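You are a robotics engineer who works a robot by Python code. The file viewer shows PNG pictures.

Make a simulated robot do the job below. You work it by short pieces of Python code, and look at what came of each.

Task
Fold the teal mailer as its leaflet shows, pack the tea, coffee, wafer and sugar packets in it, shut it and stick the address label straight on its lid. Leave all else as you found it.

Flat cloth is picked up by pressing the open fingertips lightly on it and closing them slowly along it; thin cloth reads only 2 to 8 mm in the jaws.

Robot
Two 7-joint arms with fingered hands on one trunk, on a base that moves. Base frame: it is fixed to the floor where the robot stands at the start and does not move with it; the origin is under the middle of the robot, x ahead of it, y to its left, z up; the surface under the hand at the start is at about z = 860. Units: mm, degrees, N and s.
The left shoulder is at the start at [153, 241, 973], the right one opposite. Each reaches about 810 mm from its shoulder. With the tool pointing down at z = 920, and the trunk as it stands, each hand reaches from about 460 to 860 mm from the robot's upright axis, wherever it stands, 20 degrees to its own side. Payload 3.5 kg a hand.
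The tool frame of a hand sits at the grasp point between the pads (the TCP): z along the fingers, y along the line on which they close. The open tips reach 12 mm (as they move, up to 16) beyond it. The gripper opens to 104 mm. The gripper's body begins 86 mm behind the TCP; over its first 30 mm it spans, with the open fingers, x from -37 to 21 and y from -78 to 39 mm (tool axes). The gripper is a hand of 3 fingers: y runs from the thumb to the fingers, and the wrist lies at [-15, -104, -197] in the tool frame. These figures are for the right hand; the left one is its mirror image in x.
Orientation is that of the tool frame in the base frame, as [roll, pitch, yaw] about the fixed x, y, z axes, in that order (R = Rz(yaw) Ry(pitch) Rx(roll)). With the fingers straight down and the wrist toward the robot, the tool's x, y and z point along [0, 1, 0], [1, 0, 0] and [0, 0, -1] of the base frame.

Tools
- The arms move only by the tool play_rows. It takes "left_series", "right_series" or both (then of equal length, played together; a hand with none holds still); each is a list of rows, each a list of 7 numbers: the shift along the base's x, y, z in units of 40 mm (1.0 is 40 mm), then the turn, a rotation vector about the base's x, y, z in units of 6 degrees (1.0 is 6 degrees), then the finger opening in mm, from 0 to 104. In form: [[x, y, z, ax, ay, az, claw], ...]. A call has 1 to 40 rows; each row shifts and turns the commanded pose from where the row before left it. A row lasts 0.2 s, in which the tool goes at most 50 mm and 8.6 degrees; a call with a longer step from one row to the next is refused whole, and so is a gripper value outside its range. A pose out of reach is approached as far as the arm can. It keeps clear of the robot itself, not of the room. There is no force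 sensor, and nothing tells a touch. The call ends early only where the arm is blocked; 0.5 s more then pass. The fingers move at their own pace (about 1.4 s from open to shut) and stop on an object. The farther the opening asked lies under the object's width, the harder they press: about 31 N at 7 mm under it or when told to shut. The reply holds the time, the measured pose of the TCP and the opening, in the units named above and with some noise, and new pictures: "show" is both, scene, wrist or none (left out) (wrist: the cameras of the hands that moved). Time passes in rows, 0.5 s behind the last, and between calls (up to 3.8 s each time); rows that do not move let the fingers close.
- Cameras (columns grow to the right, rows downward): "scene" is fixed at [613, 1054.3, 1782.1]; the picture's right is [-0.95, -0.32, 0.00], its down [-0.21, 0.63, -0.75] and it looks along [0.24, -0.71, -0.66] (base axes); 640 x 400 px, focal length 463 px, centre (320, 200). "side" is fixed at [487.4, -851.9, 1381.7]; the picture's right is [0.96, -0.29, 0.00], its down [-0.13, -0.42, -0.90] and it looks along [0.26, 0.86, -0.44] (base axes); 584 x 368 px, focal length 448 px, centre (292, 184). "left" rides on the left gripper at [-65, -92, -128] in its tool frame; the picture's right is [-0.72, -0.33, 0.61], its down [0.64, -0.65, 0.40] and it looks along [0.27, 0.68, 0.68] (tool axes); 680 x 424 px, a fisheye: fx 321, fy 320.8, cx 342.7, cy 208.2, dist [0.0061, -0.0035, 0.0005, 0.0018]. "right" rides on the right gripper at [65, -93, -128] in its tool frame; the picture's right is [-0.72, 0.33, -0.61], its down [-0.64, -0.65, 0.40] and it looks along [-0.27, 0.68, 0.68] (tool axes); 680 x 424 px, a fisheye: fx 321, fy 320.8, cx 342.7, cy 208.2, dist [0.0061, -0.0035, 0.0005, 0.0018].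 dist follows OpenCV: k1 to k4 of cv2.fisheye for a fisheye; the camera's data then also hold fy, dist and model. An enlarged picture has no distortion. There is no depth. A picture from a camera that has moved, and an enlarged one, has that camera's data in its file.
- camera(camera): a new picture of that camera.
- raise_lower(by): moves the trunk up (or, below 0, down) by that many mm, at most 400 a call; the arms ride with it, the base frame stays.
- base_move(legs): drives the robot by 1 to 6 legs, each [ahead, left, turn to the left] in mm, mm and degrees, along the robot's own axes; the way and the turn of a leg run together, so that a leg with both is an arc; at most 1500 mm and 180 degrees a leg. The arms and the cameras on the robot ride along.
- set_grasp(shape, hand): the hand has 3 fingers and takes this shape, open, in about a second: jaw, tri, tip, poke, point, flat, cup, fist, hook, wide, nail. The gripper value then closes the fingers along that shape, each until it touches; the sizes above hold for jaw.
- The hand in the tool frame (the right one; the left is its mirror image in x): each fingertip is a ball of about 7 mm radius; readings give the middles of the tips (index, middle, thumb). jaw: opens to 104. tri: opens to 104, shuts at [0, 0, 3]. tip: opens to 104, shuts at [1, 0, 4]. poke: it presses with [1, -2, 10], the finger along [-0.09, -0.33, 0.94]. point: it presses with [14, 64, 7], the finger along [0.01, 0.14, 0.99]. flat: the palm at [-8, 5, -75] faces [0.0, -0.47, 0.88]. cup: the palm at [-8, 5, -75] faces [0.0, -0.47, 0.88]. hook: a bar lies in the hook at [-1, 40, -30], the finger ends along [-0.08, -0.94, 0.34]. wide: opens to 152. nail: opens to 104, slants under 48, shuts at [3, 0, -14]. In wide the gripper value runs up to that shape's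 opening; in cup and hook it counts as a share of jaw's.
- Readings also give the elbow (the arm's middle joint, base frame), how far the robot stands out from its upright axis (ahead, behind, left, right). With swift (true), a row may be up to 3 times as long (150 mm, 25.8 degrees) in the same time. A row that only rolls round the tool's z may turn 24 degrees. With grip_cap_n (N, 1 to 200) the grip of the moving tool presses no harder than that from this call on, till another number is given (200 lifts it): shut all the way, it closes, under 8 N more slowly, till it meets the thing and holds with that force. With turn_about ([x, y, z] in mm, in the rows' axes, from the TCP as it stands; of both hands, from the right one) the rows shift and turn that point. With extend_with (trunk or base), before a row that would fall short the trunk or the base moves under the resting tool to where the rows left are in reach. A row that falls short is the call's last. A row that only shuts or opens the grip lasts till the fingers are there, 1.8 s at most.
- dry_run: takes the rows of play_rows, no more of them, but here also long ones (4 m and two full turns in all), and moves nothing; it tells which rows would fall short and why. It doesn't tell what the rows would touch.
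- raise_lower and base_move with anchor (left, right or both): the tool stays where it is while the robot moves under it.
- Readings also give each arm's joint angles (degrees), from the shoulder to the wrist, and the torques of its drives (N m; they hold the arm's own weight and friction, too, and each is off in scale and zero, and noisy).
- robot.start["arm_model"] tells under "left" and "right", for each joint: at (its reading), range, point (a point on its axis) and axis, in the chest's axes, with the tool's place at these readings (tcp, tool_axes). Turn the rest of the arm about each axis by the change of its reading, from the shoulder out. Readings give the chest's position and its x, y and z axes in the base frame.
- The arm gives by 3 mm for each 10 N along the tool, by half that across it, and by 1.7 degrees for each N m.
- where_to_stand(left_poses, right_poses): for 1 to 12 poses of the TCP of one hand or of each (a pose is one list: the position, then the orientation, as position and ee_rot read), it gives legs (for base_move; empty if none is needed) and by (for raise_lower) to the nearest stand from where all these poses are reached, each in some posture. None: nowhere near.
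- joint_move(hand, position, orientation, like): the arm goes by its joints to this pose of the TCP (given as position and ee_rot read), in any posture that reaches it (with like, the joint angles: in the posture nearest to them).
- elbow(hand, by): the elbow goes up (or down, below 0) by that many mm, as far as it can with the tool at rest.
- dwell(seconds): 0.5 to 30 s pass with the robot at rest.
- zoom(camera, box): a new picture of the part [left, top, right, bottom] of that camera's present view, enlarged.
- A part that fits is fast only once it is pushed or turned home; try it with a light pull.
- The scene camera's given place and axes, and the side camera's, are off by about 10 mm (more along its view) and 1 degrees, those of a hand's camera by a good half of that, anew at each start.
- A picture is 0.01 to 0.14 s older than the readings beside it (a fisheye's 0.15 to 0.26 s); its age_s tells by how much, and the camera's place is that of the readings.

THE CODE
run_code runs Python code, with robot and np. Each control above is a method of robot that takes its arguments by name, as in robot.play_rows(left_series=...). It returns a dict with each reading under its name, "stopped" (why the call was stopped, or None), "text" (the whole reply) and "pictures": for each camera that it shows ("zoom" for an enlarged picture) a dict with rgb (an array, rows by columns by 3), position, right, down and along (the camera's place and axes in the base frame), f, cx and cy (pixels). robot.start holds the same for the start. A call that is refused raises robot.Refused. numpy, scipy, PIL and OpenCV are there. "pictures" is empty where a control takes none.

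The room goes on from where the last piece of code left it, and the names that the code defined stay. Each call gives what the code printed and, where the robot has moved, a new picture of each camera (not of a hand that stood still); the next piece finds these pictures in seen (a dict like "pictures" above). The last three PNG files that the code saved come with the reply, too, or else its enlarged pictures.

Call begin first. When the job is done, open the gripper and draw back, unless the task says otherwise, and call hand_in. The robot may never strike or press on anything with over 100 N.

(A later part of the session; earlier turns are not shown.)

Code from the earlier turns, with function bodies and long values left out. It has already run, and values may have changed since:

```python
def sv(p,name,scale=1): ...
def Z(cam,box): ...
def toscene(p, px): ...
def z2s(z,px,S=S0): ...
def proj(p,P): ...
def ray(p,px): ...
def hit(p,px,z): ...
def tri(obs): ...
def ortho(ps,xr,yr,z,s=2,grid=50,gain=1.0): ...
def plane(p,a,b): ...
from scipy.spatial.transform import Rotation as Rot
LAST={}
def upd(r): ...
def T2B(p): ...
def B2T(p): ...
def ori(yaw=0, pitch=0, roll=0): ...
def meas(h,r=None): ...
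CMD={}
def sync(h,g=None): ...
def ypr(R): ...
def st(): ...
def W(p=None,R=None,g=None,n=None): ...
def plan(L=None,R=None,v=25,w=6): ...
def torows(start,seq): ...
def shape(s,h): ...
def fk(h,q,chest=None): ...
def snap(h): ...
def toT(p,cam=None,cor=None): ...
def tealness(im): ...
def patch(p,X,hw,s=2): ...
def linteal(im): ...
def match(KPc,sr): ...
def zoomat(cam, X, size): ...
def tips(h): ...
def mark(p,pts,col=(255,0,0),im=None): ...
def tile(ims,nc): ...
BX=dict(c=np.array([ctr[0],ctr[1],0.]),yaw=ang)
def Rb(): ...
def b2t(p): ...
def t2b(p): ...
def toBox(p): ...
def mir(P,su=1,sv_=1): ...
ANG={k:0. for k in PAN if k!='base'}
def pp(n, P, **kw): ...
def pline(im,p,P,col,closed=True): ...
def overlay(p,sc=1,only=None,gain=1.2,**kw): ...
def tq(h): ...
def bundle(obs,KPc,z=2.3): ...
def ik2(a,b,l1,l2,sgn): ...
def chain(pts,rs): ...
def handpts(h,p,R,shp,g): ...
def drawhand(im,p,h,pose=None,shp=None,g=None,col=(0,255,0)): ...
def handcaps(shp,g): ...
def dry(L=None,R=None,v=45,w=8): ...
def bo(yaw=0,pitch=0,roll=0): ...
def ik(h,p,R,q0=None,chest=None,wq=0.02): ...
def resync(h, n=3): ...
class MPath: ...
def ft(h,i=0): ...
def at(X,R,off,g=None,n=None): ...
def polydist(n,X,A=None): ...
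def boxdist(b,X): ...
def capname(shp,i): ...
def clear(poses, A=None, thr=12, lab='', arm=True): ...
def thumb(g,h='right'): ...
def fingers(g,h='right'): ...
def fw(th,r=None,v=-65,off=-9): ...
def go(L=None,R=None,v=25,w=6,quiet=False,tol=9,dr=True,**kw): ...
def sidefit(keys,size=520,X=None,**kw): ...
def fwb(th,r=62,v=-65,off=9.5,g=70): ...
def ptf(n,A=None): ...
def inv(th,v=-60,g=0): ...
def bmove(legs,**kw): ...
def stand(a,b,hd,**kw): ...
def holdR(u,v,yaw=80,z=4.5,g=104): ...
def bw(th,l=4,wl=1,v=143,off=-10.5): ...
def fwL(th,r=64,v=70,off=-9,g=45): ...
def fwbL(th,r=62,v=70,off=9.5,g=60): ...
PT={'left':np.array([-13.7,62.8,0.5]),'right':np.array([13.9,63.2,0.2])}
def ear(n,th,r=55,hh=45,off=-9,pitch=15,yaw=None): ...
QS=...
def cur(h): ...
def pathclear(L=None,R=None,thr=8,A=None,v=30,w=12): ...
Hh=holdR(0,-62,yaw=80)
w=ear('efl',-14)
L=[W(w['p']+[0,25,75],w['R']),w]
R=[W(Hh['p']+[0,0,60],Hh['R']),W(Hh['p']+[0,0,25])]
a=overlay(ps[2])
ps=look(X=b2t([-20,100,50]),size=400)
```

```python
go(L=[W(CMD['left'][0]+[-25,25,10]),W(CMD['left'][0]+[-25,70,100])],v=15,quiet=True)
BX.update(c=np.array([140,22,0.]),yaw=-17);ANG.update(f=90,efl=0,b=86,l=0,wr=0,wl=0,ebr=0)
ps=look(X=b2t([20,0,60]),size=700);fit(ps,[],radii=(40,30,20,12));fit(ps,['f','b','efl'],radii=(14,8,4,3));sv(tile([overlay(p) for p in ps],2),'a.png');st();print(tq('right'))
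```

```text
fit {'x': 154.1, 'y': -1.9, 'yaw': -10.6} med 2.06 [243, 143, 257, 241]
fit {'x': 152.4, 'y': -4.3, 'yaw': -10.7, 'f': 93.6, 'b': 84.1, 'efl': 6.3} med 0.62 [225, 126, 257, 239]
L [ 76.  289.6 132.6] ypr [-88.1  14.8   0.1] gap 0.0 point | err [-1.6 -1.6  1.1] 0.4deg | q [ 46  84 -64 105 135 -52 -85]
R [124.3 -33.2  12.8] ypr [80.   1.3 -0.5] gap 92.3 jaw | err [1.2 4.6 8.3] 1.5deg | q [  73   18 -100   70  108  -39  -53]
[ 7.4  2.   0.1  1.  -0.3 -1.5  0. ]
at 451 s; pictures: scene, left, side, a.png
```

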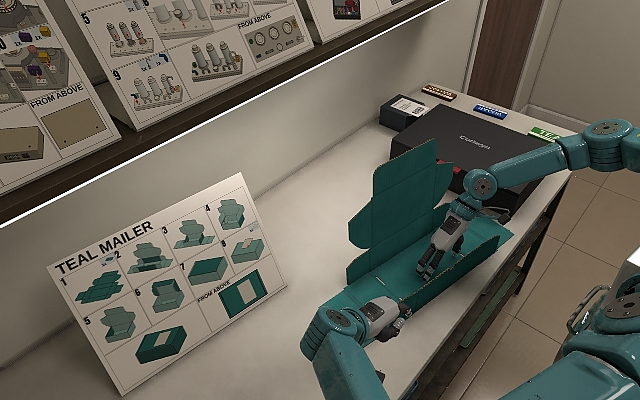

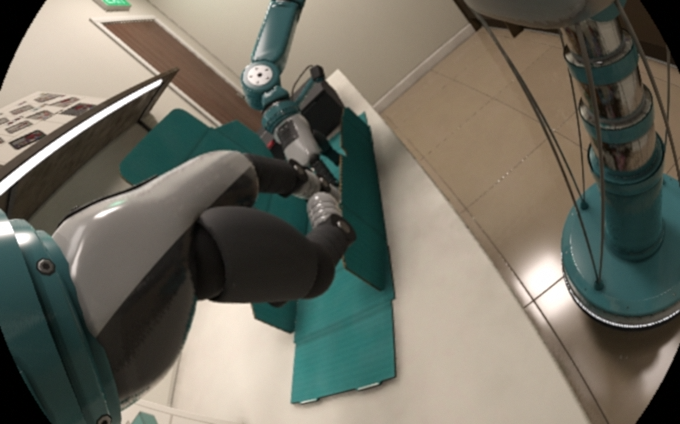

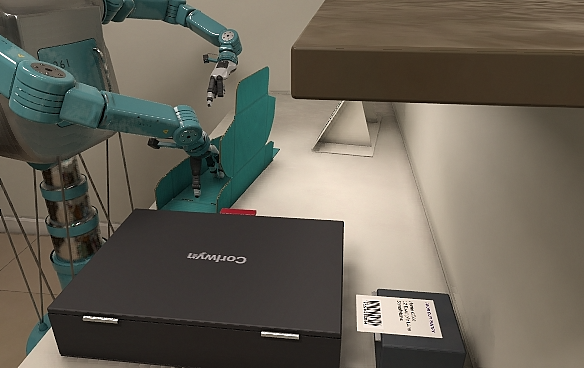

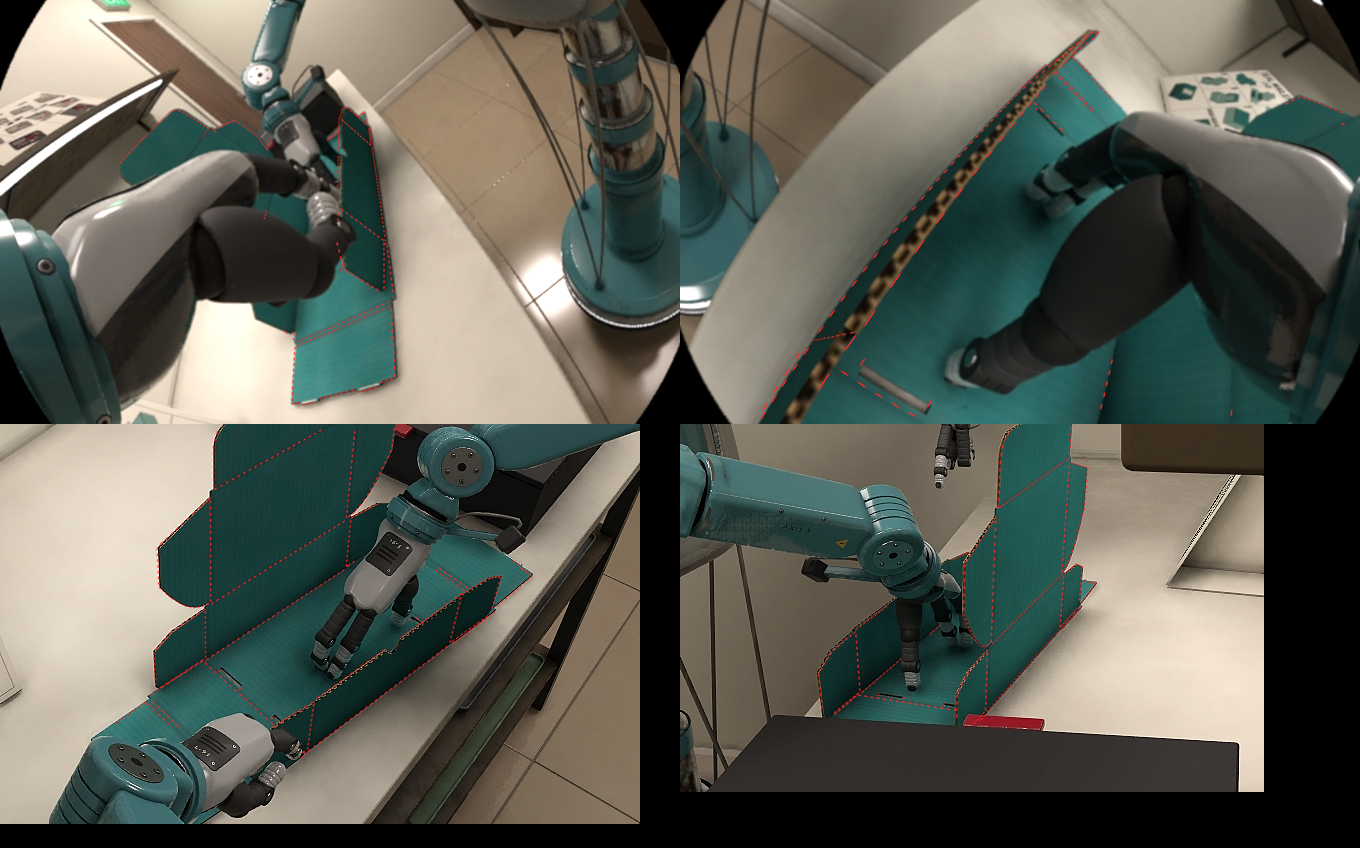

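```python
def pinchF(v=-28,r=55,pitch=0,g=40,dz=0): return W(pp('f',[-76-r,v,0])+[0,0,dz],bo(0,pitch),g)
def movebox(h,x,y,yaw,v=-28,pitch=0,release=True):
    w=pinchF(v,pitch=pitch)
    k='L' if h=='left' else 'R'
    go(**{k:W(w['p']+[0,0,55],w['R'],40)},v=22,quiet=True);resync(h,1)
    go(**{k:w},v=12,quiet=True);go(**{k:W(g=0)},quiet=True,grip_cap_n=15);upd(robot.dwell(seconds=0.5))
    BX.update(c=np.array([x,y,0.]),yaw=yaw);w=pinchF(v,pitch=pitch,g=0,dz=0.5)
    go(**{k:w},v=6,w=1.5,quiet=True)
    if release:
        go(**{k:W(g=40)},quiet=True);go(**{k:W(w['p']+[0,0,55])},v=15,quiet=True)
go(R=[W(CMD['right'][0]+[0,0,40]),W(CMD['right'][0]+[-15,-10,125])],v=15,quiet=True,tol=14)
w=pinchF();pathclear(R=[W(w['p']+[0,0,55],w['R'],40)],thr=15)
movebox('right',135,22,0)
ps=look(X=b2t([20,0,60]),size=700);fit(ps,['f','b','efl'],radii=(20,14,8,4,3));sv(tile([overlay(p) for p in ps[2:]],2),'a.png')
```

```text
fit {'x': 135.6, 'y': 15.8, 'yaw': -4.7, 'f': 91.7, 'b': 83.9, 'efl': 6.8} med 0.73 [246, 240, 265, 300]
at 470 s; pictures: scene, right, side, a.png
```

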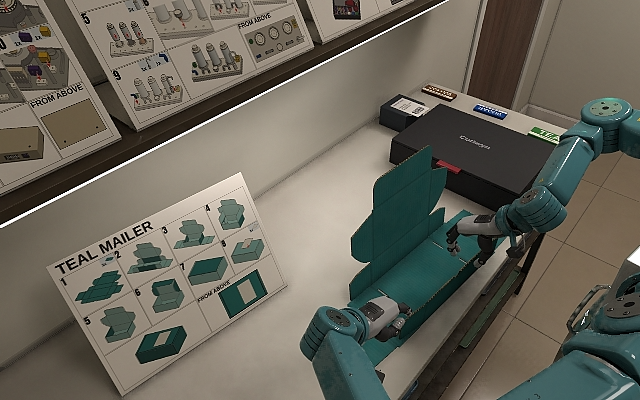

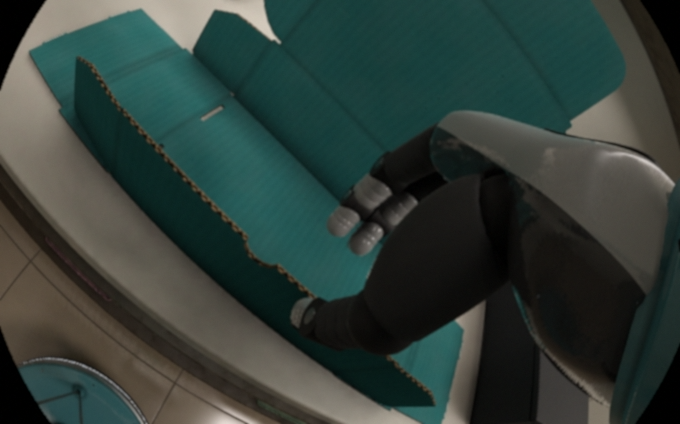

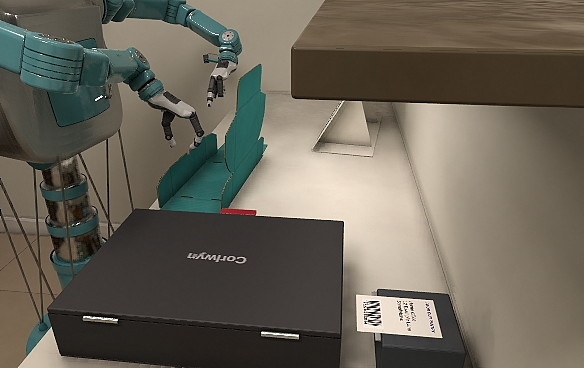

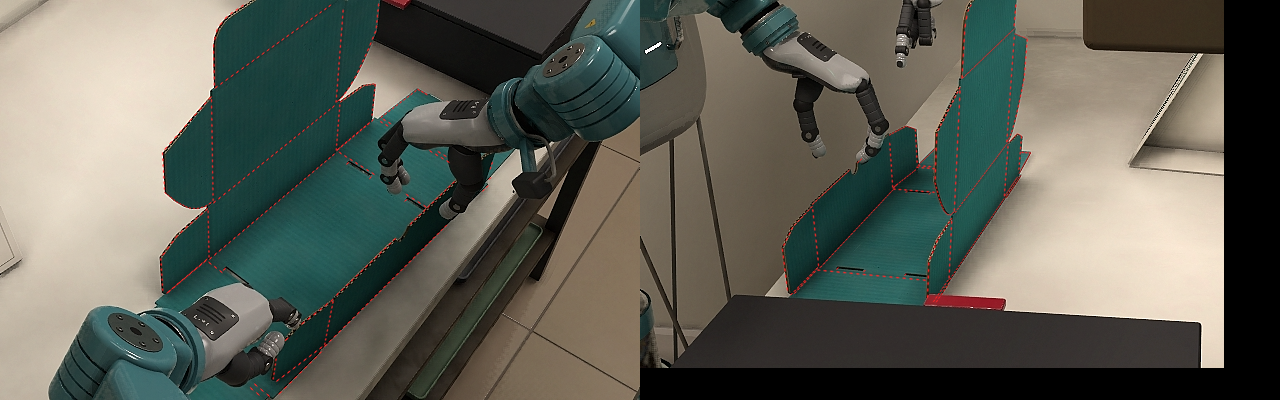

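```python
shape('jaw','left')
H2=holdR(-30,-208,yaw=85)
w=bw(76,0,0)[0]
L=[W([110,290,200],ori(-40,0),60),W(w['p']+[0,70,30],w['R'])];R=[W(b2t([-50,-130,125]),bo(45),104),W(H2['p']+[0,0,110],H2['R'])]
pathclear(L,R,thr=15)
go(L=L,R=R,v=22,quiet=True)
stand(-385,30,-8,anchor='both');resync('left',2);resync('right',1)
L=[W(w['p']+[0,70,0]),w];R=[W(H2['p']+[0,0,25]),H2]
pathclear(L,R,thr=4)
w2,A=bw(121,6,3);clear({'left':(w2['p'],w2['R'],'jaw',60),'right':(H2['p']+[0,0,9],H2['R'],'jaw',104)},A,thr=15)
go(L=L,R=R,v=12,quiet=True,tol=14);print(tq('right'))
go(L=[bw(t,l,l/3)[0] for t,l in((84,0),(92,2),(100,4),(108,6),(114,7),(118,7))],v=10,quiet=True)
ANG.update(b=118,l=5,wl=2);ps=look(X=b2t([30,0,120]),size=650);fit(ps,['b','l','wl','k']);sv(tile([overlay(p) for p in ps[2:]],2),'a.png')
```

```text
base None [-387.5   32.2] -7.8 chest [-362.4   28.   429.8]
4 R-sr:I3=-1,M3=-1 | R-ir:T3=1 | R-table:I3=2,M3=2,T3=3
5 R-sr:I2=4,I3=-9,M2=4,M3=-9 | R-ir:T3=-7 | R-table:I3=-6,M3=-6,T3=-5
 L-wl:I2=8,I3=-2,M3=6 | R-sr:I2=13,I3=-0,M2=13,M3=-0 | R-ir:T3=2 | R-wr:M1=13,pa=9 | R-table:I3=3,M3=3,T3=4
[ 5.6 -0.6  0.6  1.1 -0.4  0.2 -0. ]
fit {'x': 136.3, 'y': 17.2, 'yaw': -4.7, 'b': 119.8, 'l': 5.2, 'wl': 2.7, 'k': -0.0} med 0.71 [302, 192, 240, 228]
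at 488 s; pictures: scene, right, left, side, a.png
```

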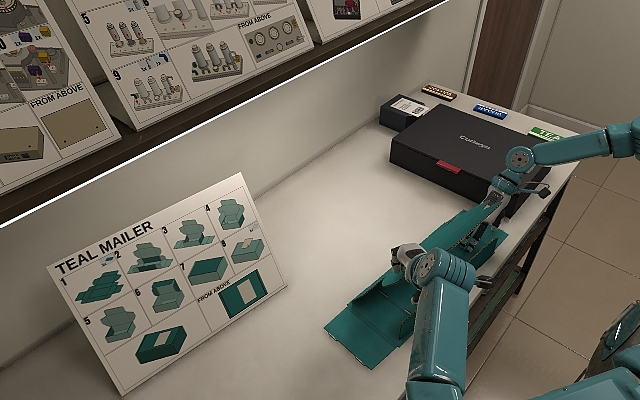

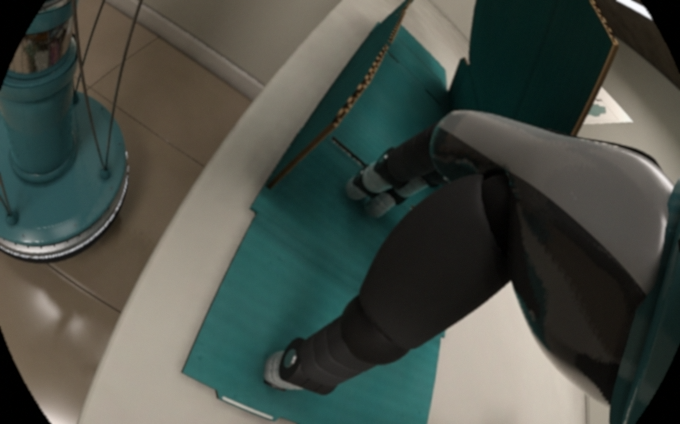

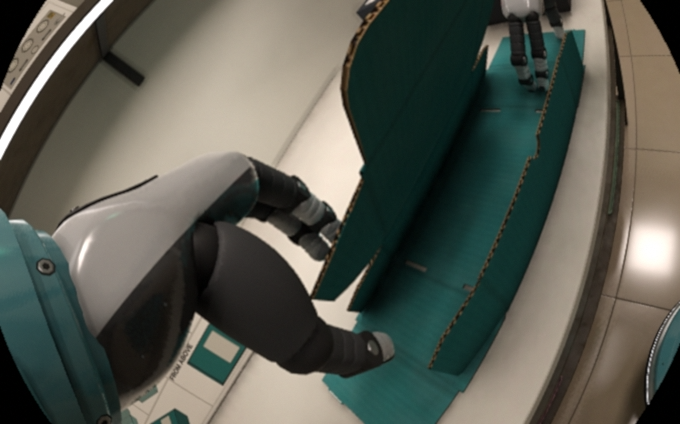

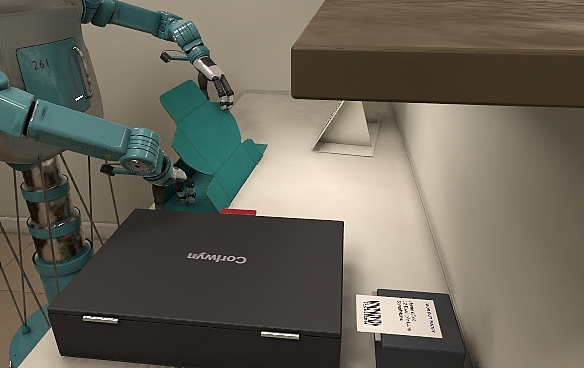

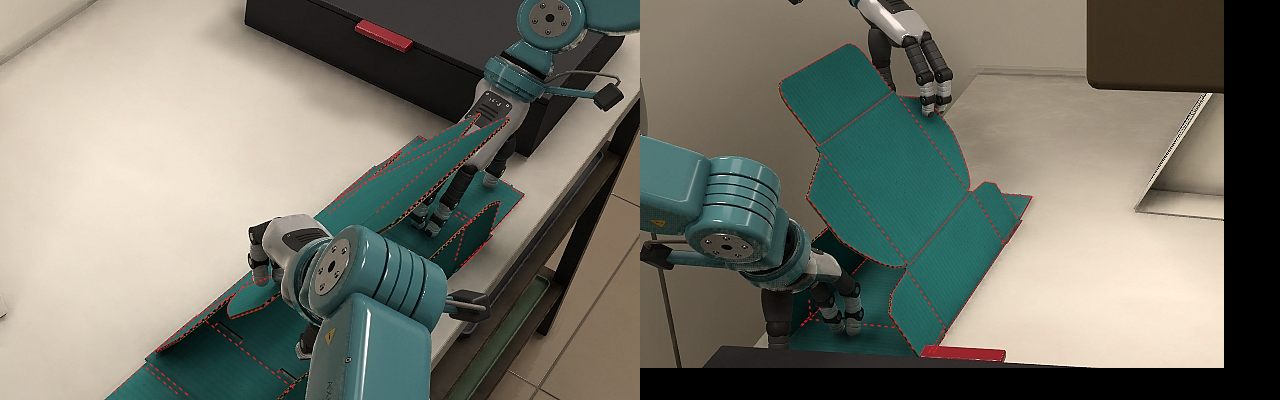

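```python
go(L=bw(120.3,7,2.3)[0],v=8,quiet=True)
ANG.update(b=122);ps=look(X=b2t([30,0,120]),size=650);fit(ps,['b','l','wl','k'],radii=(8,5,3))
go(L=[bw(t,0,0)[0] for t in(118,108,98,90,83)],v=8,quiet=True)
ANG.update(b=92,l=0,wl=0);ps=look(X=b2t([50,0,120]),size=650);fit(ps,['b','l','f'],radii=(14,8,5,3));sv(overlay(ps[3]),'a.png')
```

```text
fit {'x': 136.7, 'y': 17.1, 'yaw': -4.7, 'b': 122.1, 'l': 4.6, 'wl': 2.1, 'k': 0.2} med 0.53 [310, 193, 249, 227]
fit {'x': 136.5, 'y': 17.2, 'yaw': -4.7, 'b': 97.7, 'l': 0.1, 'f': 92.0} med 0.56 [210, 203, 217, 265]
at 498 s; pictures: scene, left, side, a.png
```

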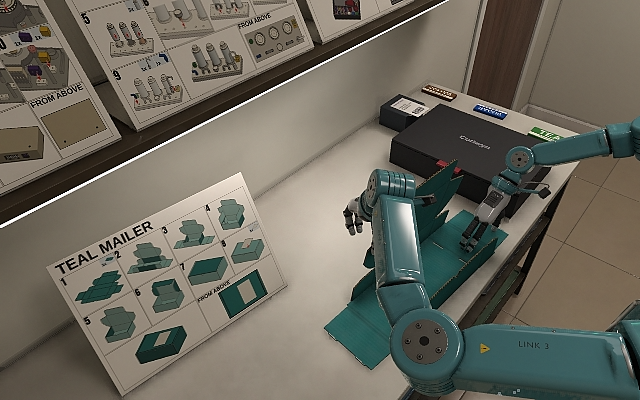

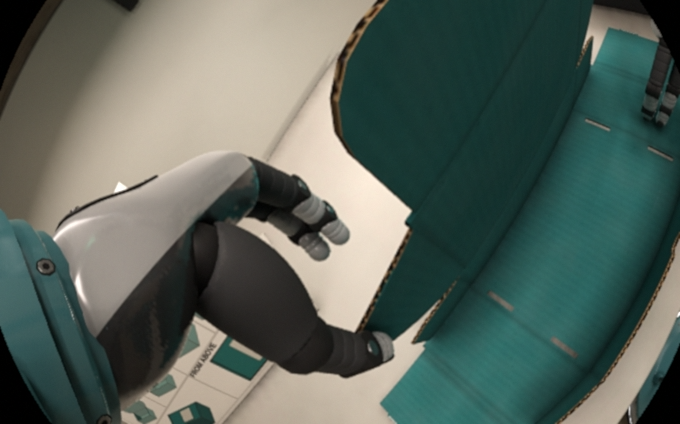

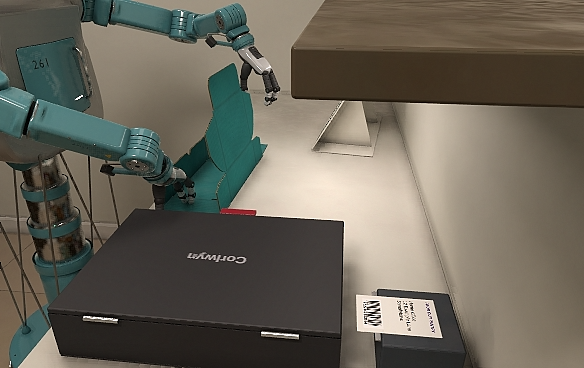

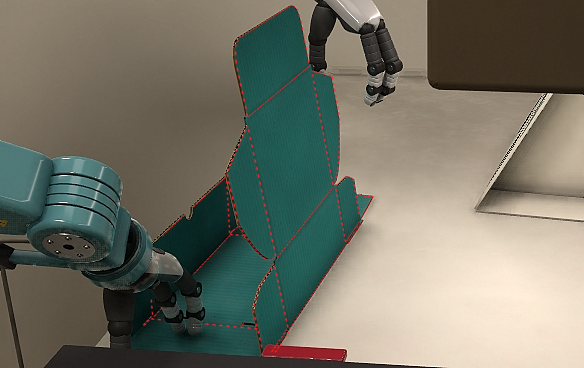

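```python
def bwT(th,uf=255,v=150,off=9.5,g=60):
    return at(pp('wl',[uf,v,off],b=th,l=0,wl=0),bo(-15,0),thumb(g),g)
print(t2b(tips('left')[2]),t2b(pp('wl',[255,150,9.5])))
go(L=[bwT(t) for t in(100,95,90,86.5)],v=6,quiet=True)
ANG.update(b=87);ps=look(X=b2t([50,0,120]),size=650);fit(ps,['b','l'],radii=(14,8,5,3))
go(L=[bwT(t) for t in(92,99)],v=6,quiet=True)
ps=look(X=b2t([50,0,120]),size=650);fit(ps,['b','l'],radii=(14,8,5,3));sv(overlay(ps[3]),'a.png')
```

```text
[ 37.3 163.2 190.9] [ 41.7 150.  177.4]
fit {'x': 136.0, 'y': 17.1, 'yaw': -4.7, 'b': 86.2, 'l': -0.4} med 0.71 [136, 203, 243, 291]
fit {'x': 135.9, 'y': 17.1, 'yaw': -4.7, 'b': 86.2, 'l': -0.3} med 0.71 [186, 207, 223, 291]
at 508 s; pictures: scene, left, side, a.png
```

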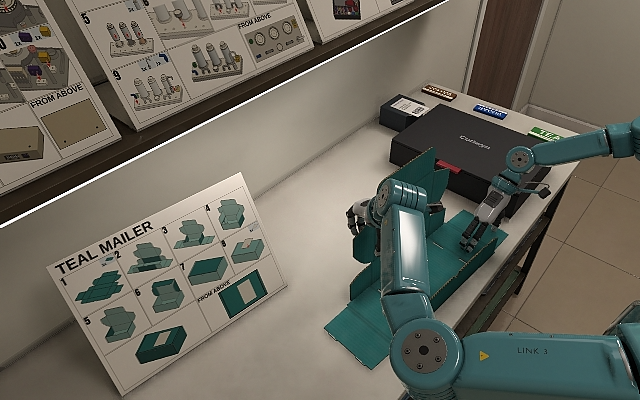

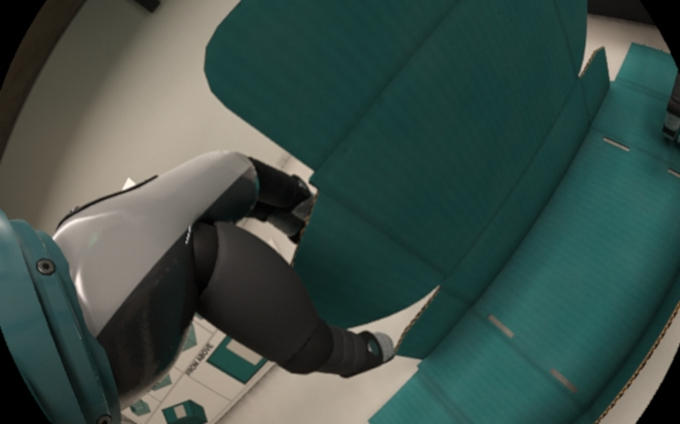

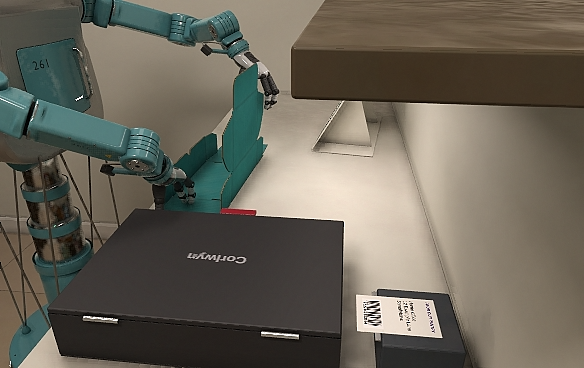

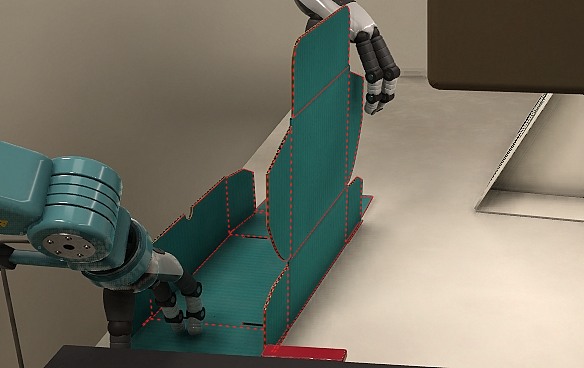

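```python
go(L=W(CMD['left'][0]+[5,70,20]),R=W(CMD['right'][0]+[0,0,40]),v=14,quiet=True,tol=14)
def ear(n,th,r=57,hh=15,off=-9,pitch=5,yaw=None,roll=0):
    s=1 if n[2]=='l' else -1;h='left' if s>0 else 'right';su=-1 if n[1]=='f' else 1
    if yaw is None: yaw=np.interp(th,[0,90],[55,80]) if su<0 else 90
    R=Rb()*Rot.from_euler('y',roll,degrees=True)*ori(-s*yaw,pitch)
    return at(pp(n,[su*(76+hh),s*(114+r),off],**{n:th}),R,PT[h])
Hh=holdR(5,-15,yaw=85,z=3)
w=ear('efl',-12)
L=[W([90,300,170],ori(-50,5)),W(w['p']+[0,25,90],w['R'])];R=[W(b2t([-10,-130,40]),Hh['R']),W(Hh['p']+[0,0,30])]
pathclear(L,R,thr=10)
go(L=L,R=R,v=20,quiet=True);shape('point','left');resync('left',1);resync('right',1)
for th in(0,30,60,90,120):
    w=ear('efl',th);clear({'left':(w['p'],w['R'],'point',0),'right':(Hh['p']+[0,0,10],Hh['R'],'jaw',104)},{'efl':th},lab=str(th),thr=9)
w=ear('efl',-10)
go(L=w,R=Hh,v=9,quiet=True,tol=16);print(tq('right'),tq('left'))
for th in(5,12,20,30):
    go(L=ear('efl',th),v=5,quiet=True);print(th,tq('left'))
ANG['efl']=28;ps=look(X=b2t([-20,60,50]),size=520);fit(ps,['f','efl']);sv(tile([overlay(p) for p in ps[1:3]],2),'a.png')
```

```text
0 L-efl:I2=5,I3=1 | L-sl:I3=6 | L-table:I3=5 | R-base:I3=-1,M3=-1,T3=1 | R-table:I3=2,M3=2,T3=3
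30 L-efl:I2=8,I3=2 | L-sl:I3=2 | L-table:I3=4 | R-base:I3=-1,M3=-1,T3=1 | R-table:I3=2,M3=2,T3=3
60 L-efl:I3=3 | L-sl:I3=1 | L-table:I3=4 | R-base:I3=-1,M3=-1,T3=1 | R-table:I3=2,M3=2,T3=3
90 L-base:I3=5 | L-efl:I3=4 | L-sl:I3=1 | L-table:I3=3 | R-base:I3=-1,M3=-1,T3=1 | R-table:I3=2,M3=2,T3=3
120 L-base:I3=1 | L-efl:I2=8,I3=3 | L-table:I3=3 | R-base:I3=-1,M3=-1,T3=1 | R-table:I3=2,M3=2,T3=3 | hands I3/I2=39
[ 6.  -0.8 -0.6 -1.  -0.8  0.8 -0.1] [8.  7.2 5.5 2.8 0.1 0.5 0. ]
5 [8.3 7.3 5.2 2.9 0.2 0.5 0.1]
12 [ 8.4  7.2  5.6  2.5  0.3  0.5 -0. ]
20 [9.2 6.1 5.9 2.  0.3 0.6 0. ]
30 [10.8  6.2  6.1  2.6  0.3  0.6  0.1]
fit {'x': 136.3, 'y': 17.3, 'yaw': -4.7, 'f': 92.1, 'efl': 29.6} med 0.74 [146, 110, 237, 233]
at 532 s; pictures: scene, right, left, side, a.png
```

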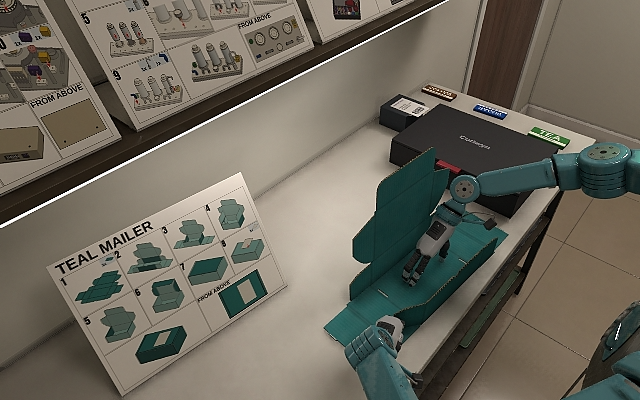

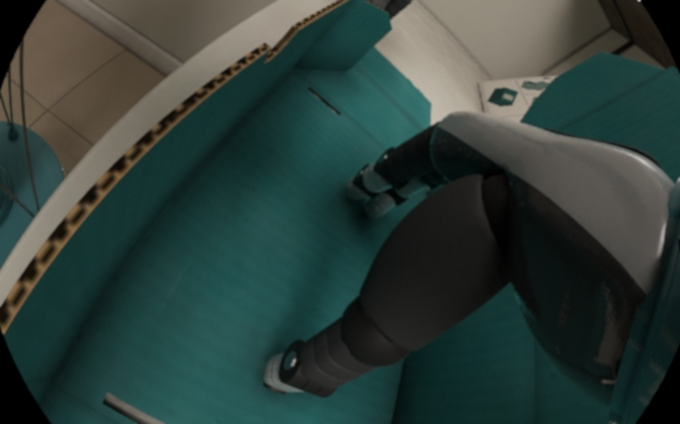

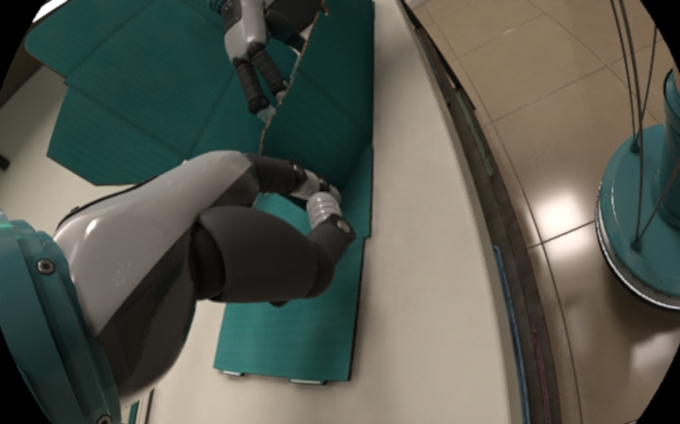

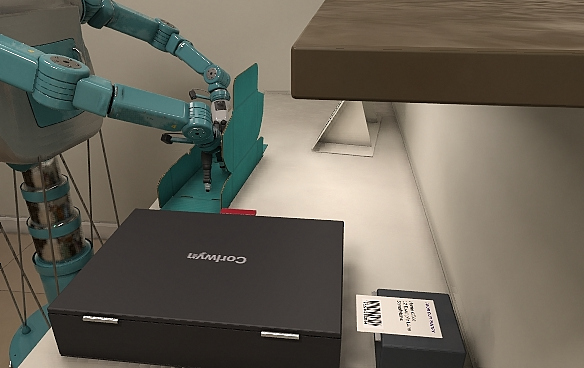

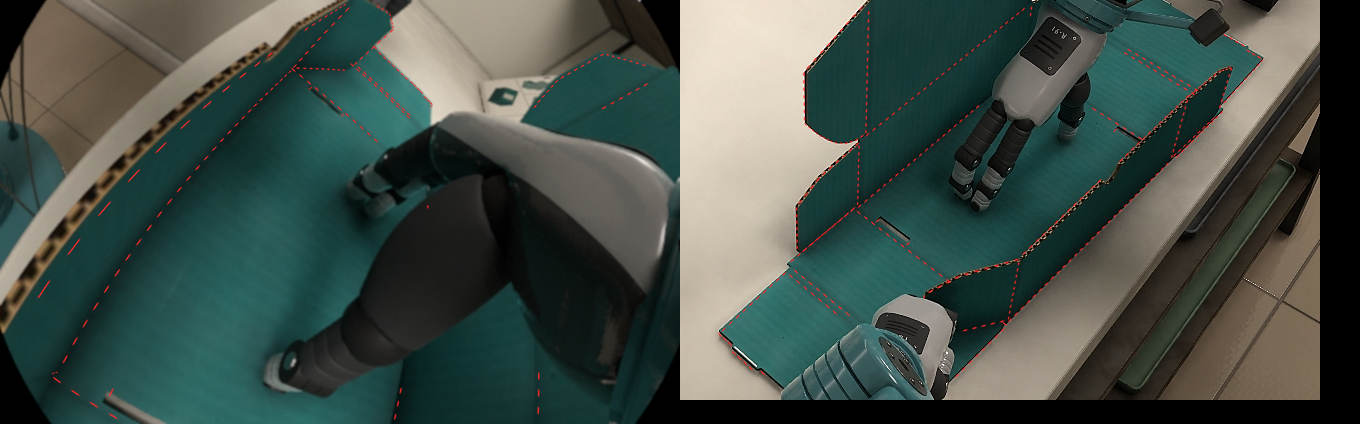

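```python
def earstage(n,ths,kw={},back=(105,92,80,70),hold='right'):
    k='L' if n[2]=='l' else 'R';s=1 if n[2]=='l' else -1;wall=n[1];c0=BX['c'].copy();y0=BX['yaw']
    for seg in ths:
        go(**{k:[ear(n,t,**kw) for t in seg]},v=6,quiet=True)
        ANG[n]=seg[-1]-2;ps=look(X=b2t([0,50*s,50]),size=520);fit(ps,[wall,n])
        if np.linalg.norm(BX['c']-c0)>5 or abs(BX['yaw']-y0)>1.5 or abs(ANG[n]-seg[-1])>10:
            sv(tile([overlay(p) for p in ps],2),'a.png');raise RuntimeError('slid')
    a=overlay(ps[2])
    go(**{k:[ear(n,t,**kw) for t in back]},v=7,quiet=True)
    ANG[n]=88;ps=look(X=b2t([0,50*s,50]),size=520);fit(ps,[wall,n],radii=(18,10,6,3));sv(tile([a,overlay(ps[2])],2),'a.png')
earstage('efl',[(40,50,60),(70,80,90),(100,110,119)],dict(hh=17))
```

```text
fit {'x': 136.3, 'y': 17.1, 'yaw': -4.6, 'f': 91.1, 'efl': 58.5} med 0.62 [182, 116, 233, 233]
fit {'x': 136.0, 'y': 17.8, 'yaw': -4.5, 'f': 90.3, 'efl': 89.8} med 0.63 [160, 108, 208, 232]
fit {'x': 136.2, 'y': 17.3, 'yaw': -4.6, 'f': 89.3, 'efl': 118.0} med 0.64 [180, 99, 212, 235]
fit {'x': 136.4, 'y': 17.6, 'yaw': -4.6, 'f': 88.8, 'efl': 83.8} med 0.61 [165, 103, 229, 232]
at 548 s; pictures: scene, left, side, a.png
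```

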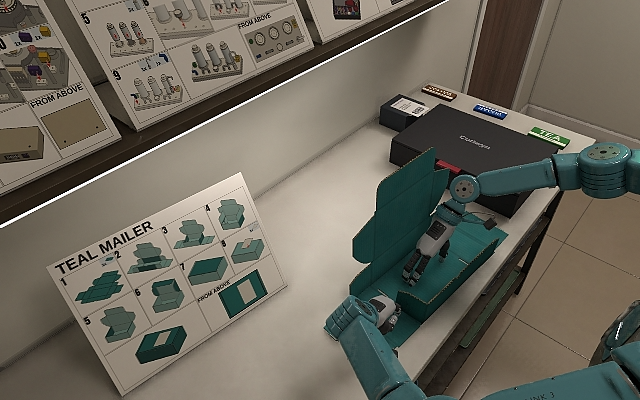

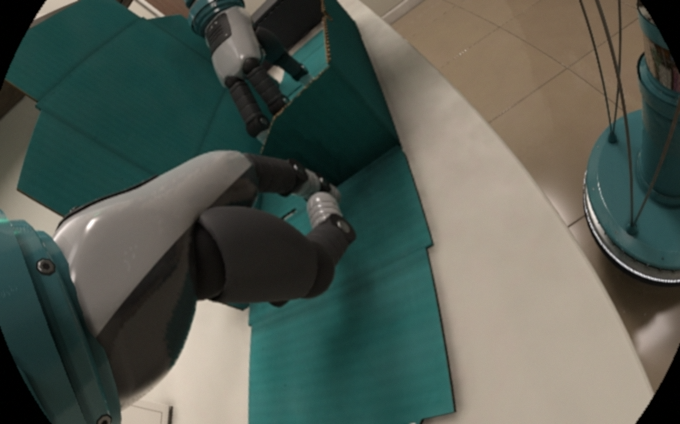

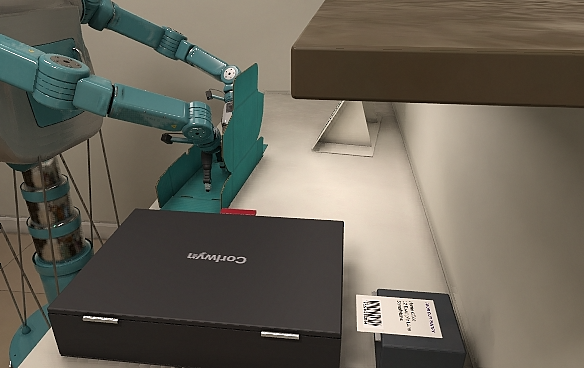

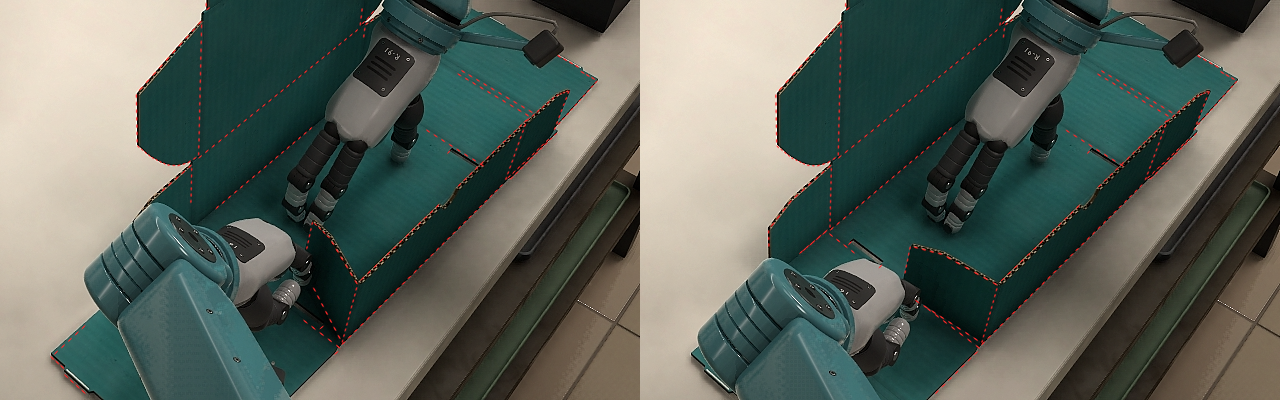

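```python
earstage('efl',[(85,100,110,121)],dict(hh=17))
QS={}
for th in(-10,0,30,60,90,120):
    w=ear('ebl',th,hh=17,yaw=90,roll=np.interp(th,[0,60],[8,0]));clear({'left':(w['p'],w['R'],'point',0),'right':cur('right')},{'ebl':max(th,0)},lab=str(th),thr=9)
```

```text
fit {'x': 136.3, 'y': 17.3, 'yaw': -4.6, 'f': 88.5, 'efl': 120.1} med 0.58 [183, 98, 208, 235]
fit {'x': 136.2, 'y': 17.9, 'yaw': -4.6, 'f': 88.6, 'efl': 90.6} med 0.58 [169, 106, 232, 232]
-10 L IK e=56 q=[69, 20, -58, 11, 102, -73, -104] | L-table:I3=7 | R-base:I3=1,M3=1,T3=-1 | R-table:I3=3,M3=4,T3=2
0 L IK e=51 q=[69, 20, -58, 11, 103, -74, -105] | L-ebl:I1=3,I2=0,I3=0 | L-sl:I3=7 | L-table:I3=7 | R-base:I3=1,M3=1,T3=-1 | R-table:I3=3,M3=4,T3=2
30 L IK e=26 q=[68, 21, -58, 11, 104, -77, -107] | L-ebl:I2=5,I3=2 | L-sl:I3=6 | L-table:I3=9 | R-base:I3=1,M3=1,T3=-1 | R-table:I3=3,M3=4,T3=2
60 L IK e=2 q=[67, 20, -57, 11, 105, -80, -109] | L-ebl:I2=9,I3=4 | L-sl:I3=8 | R-base:I3=1,M3=1,T3=-1 | R-table:I3=3,M3=4,T3=2
90 L-ebl:I3=4 | L-sl:I3=9 | R-base:I3=1,M3=1,T3=-1 | R-table:I3=3,M3=4,T3=2
120 L-base:I3=8 | L-ebl:I2=9,I3=3 | L-wl:pa=9 | R-base:I3=1,M3=1,T3=-1 | R-table:I3=3,M3=4,T3=2 | hands I3/M2=37
at 558 s; pictures: scene, side, a.png
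```

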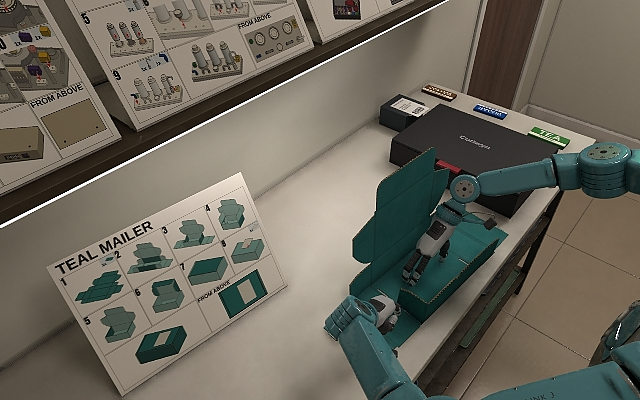

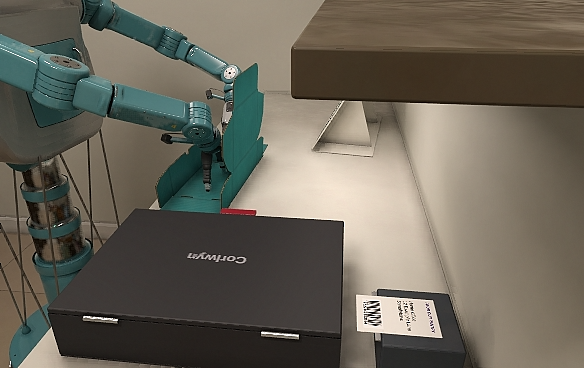

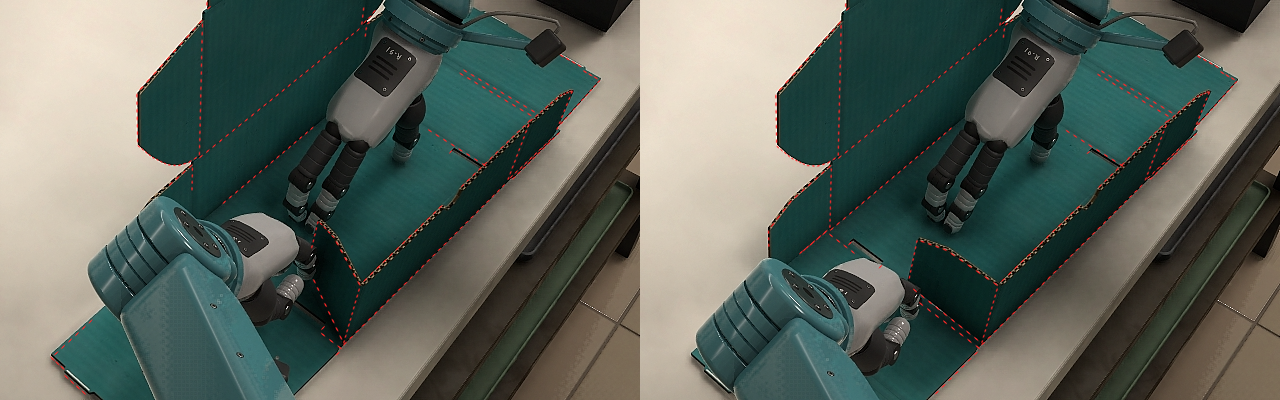

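```python
go(L=W(CMD['left'][0]+[0,60,25]),R=W(CMD['right'][0]+[0,0,30]),v=14,quiet=True,tol=16)
stand(-335,60,-18,anchor='both');resync('left',2);resync('right',1);st()
def ear(n,th,r=57,hh=17,off=-9,pitch=5):
    s=1 if n[2]=='l' else -1;h='left' if s>0 else 'right';su=-1 if n[1]=='f' else 1
    yaw=np.interp(th,[0,90],[55,80]) if su<0 else 90;roll=0 if su<0 else np.interp(th,[0,60],[12,0])
    R=Rb()*Rot.from_euler('y',roll,degrees=True)*ori(-s*yaw,pitch)
    return at(pp(n,[su*(76+hh),s*(114+r),off],**{n:th}),R,PT[h])
QS={}
for th in(-8,0,30,60,120):
    w=ear('ebl',th);clear({'left':(w['p'],w['R'],'point',0),'right':cur('right')},{'ebl':max(th,0)},lab=str(th),thr=7)
w=ear('ebl',-8);pathclear(L=[W(w['p']+[-30,55,15],w['R']),W(w['p']+[0,45,0]),w])
```

```text
base None [-335.7   61.5] -17.7 chest [-310.1   51.7  431.1]
L [121.4 287.9  38.9] ypr [-79.3   5.1   0.1] gap 96.1 point | err [-0.  -0.1  0. ] 0.0deg | q [ 30  81 -60 102 122 -35 -74]
R [140.    3.8  32.2] ypr [80.6 -0.2  0.1] gap 98.9 jaw | err [0. 0. 0.] 0.0deg | q [  75   -1 -101   51  115  -47  -61]
-8 L IK e=9 q=[65, 29, -66, 12, 116, -84, -102] | L-table:I3=7
0 L IK e=5 q=[65, 29, -65, 11, 116, -85, -102] | L-ebl:I1=5,I2=1,I3=0 | L-sl:I3=7
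30 L-ebl:I2=5,I3=2 | L-sl:I3=6
60 L-ebl:I3=4
120 L-ebl:I3=3 | hands I3/M2=39
4 L IK e=5 q=[64, 34, -64, 11, 115, -89, -106]
5 L IK e=14 q=[65, 33, -64, 11, 114, -86, -106] | L-table:I3=7
6 L IK e=11 q=[65, 31, -64, 11, 114, -85, -104] | L-table:I3=7
7 L IK e=9 q=[65, 29, -64, 11, 114, -84, -102] | L-table:I3=7
at 567 s; pictures: scene, right, left, side
```

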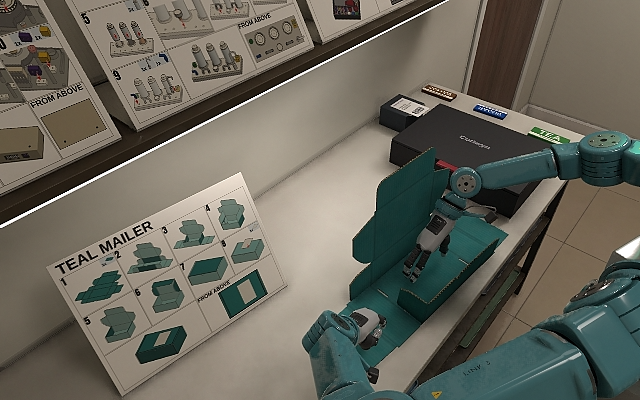

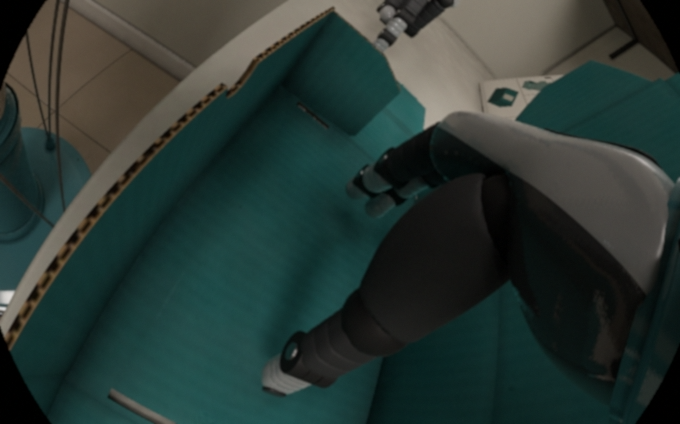

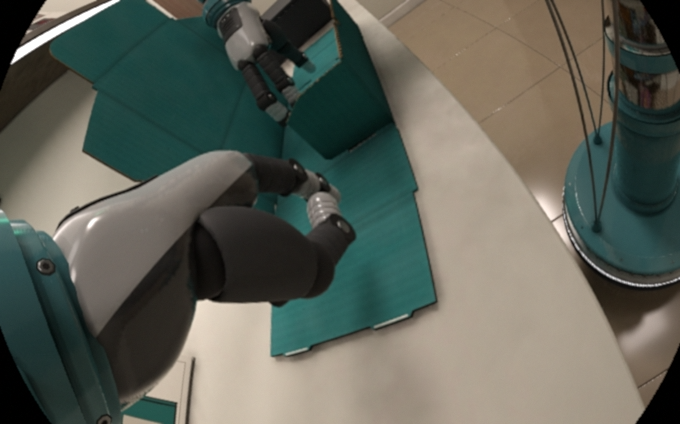

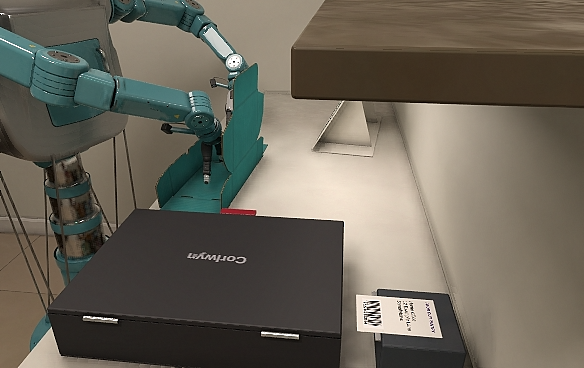

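```python
def lift(by,**kw):
    r=upd(robot.raise_lower(by=by,**kw));print('trunk',r['stopped'],B2T(r['chest position']))
    if not kw.get('anchor'): sync('left');sync('right')
lift(-70,anchor='both');resync('left',2);resync('right',1)
Hh=holdR(-5,-18,yaw=85,z=3)
w=ear('ebl',-8);L=[W(w['p']+[-30,55,15],w['R']),W(w['p']+[0,45,3]),w];pathclear(L=L,thr=5)
go(L=L,R=[W(Hh['p']+[0,0,25],Hh['R']),Hh],v=12,quiet=True,tol=16);print(tq('right'))
earstage('ebl',[(3,12,22,30),(40,50,60),(70,80,90),(100,110,122)])
```

```text
trunk None [-294.9   46.7  362.5]
[ 6.3 -0.8  0.7  0.6 -0.4 -0.2 -0.1]
fit {'x': 136.0, 'y': 17.9, 'yaw': -4.6, 'b': 90.7, 'ebl': 29.1} med 0.78 [242, 113, 241, 208]
fit {'x': 136.4, 'y': 18.3, 'yaw': -4.6, 'b': 92.0, 'ebl': 58.4} med 0.63 [236, 116, 241, 218]
fit {'x': 136.3, 'y': 18.2, 'yaw': -4.6, 'b': 91.7, 'ebl': 88.1} med 0.69 [208, 111, 226, 221]
fit {'x': 136.4, 'y': 18.5, 'yaw': -4.6, 'b': 91.2, 'ebl': 120.7} med 0.63 [186, 107, 202, 215]
fit {'x': 136.2, 'y': 18.1, 'yaw': -4.6, 'b': 91.2, 'ebl': 86.6} med 0.77 [219, 111, 239, 219]
at 594 s; pictures: scene, right, left, side, a.png
```

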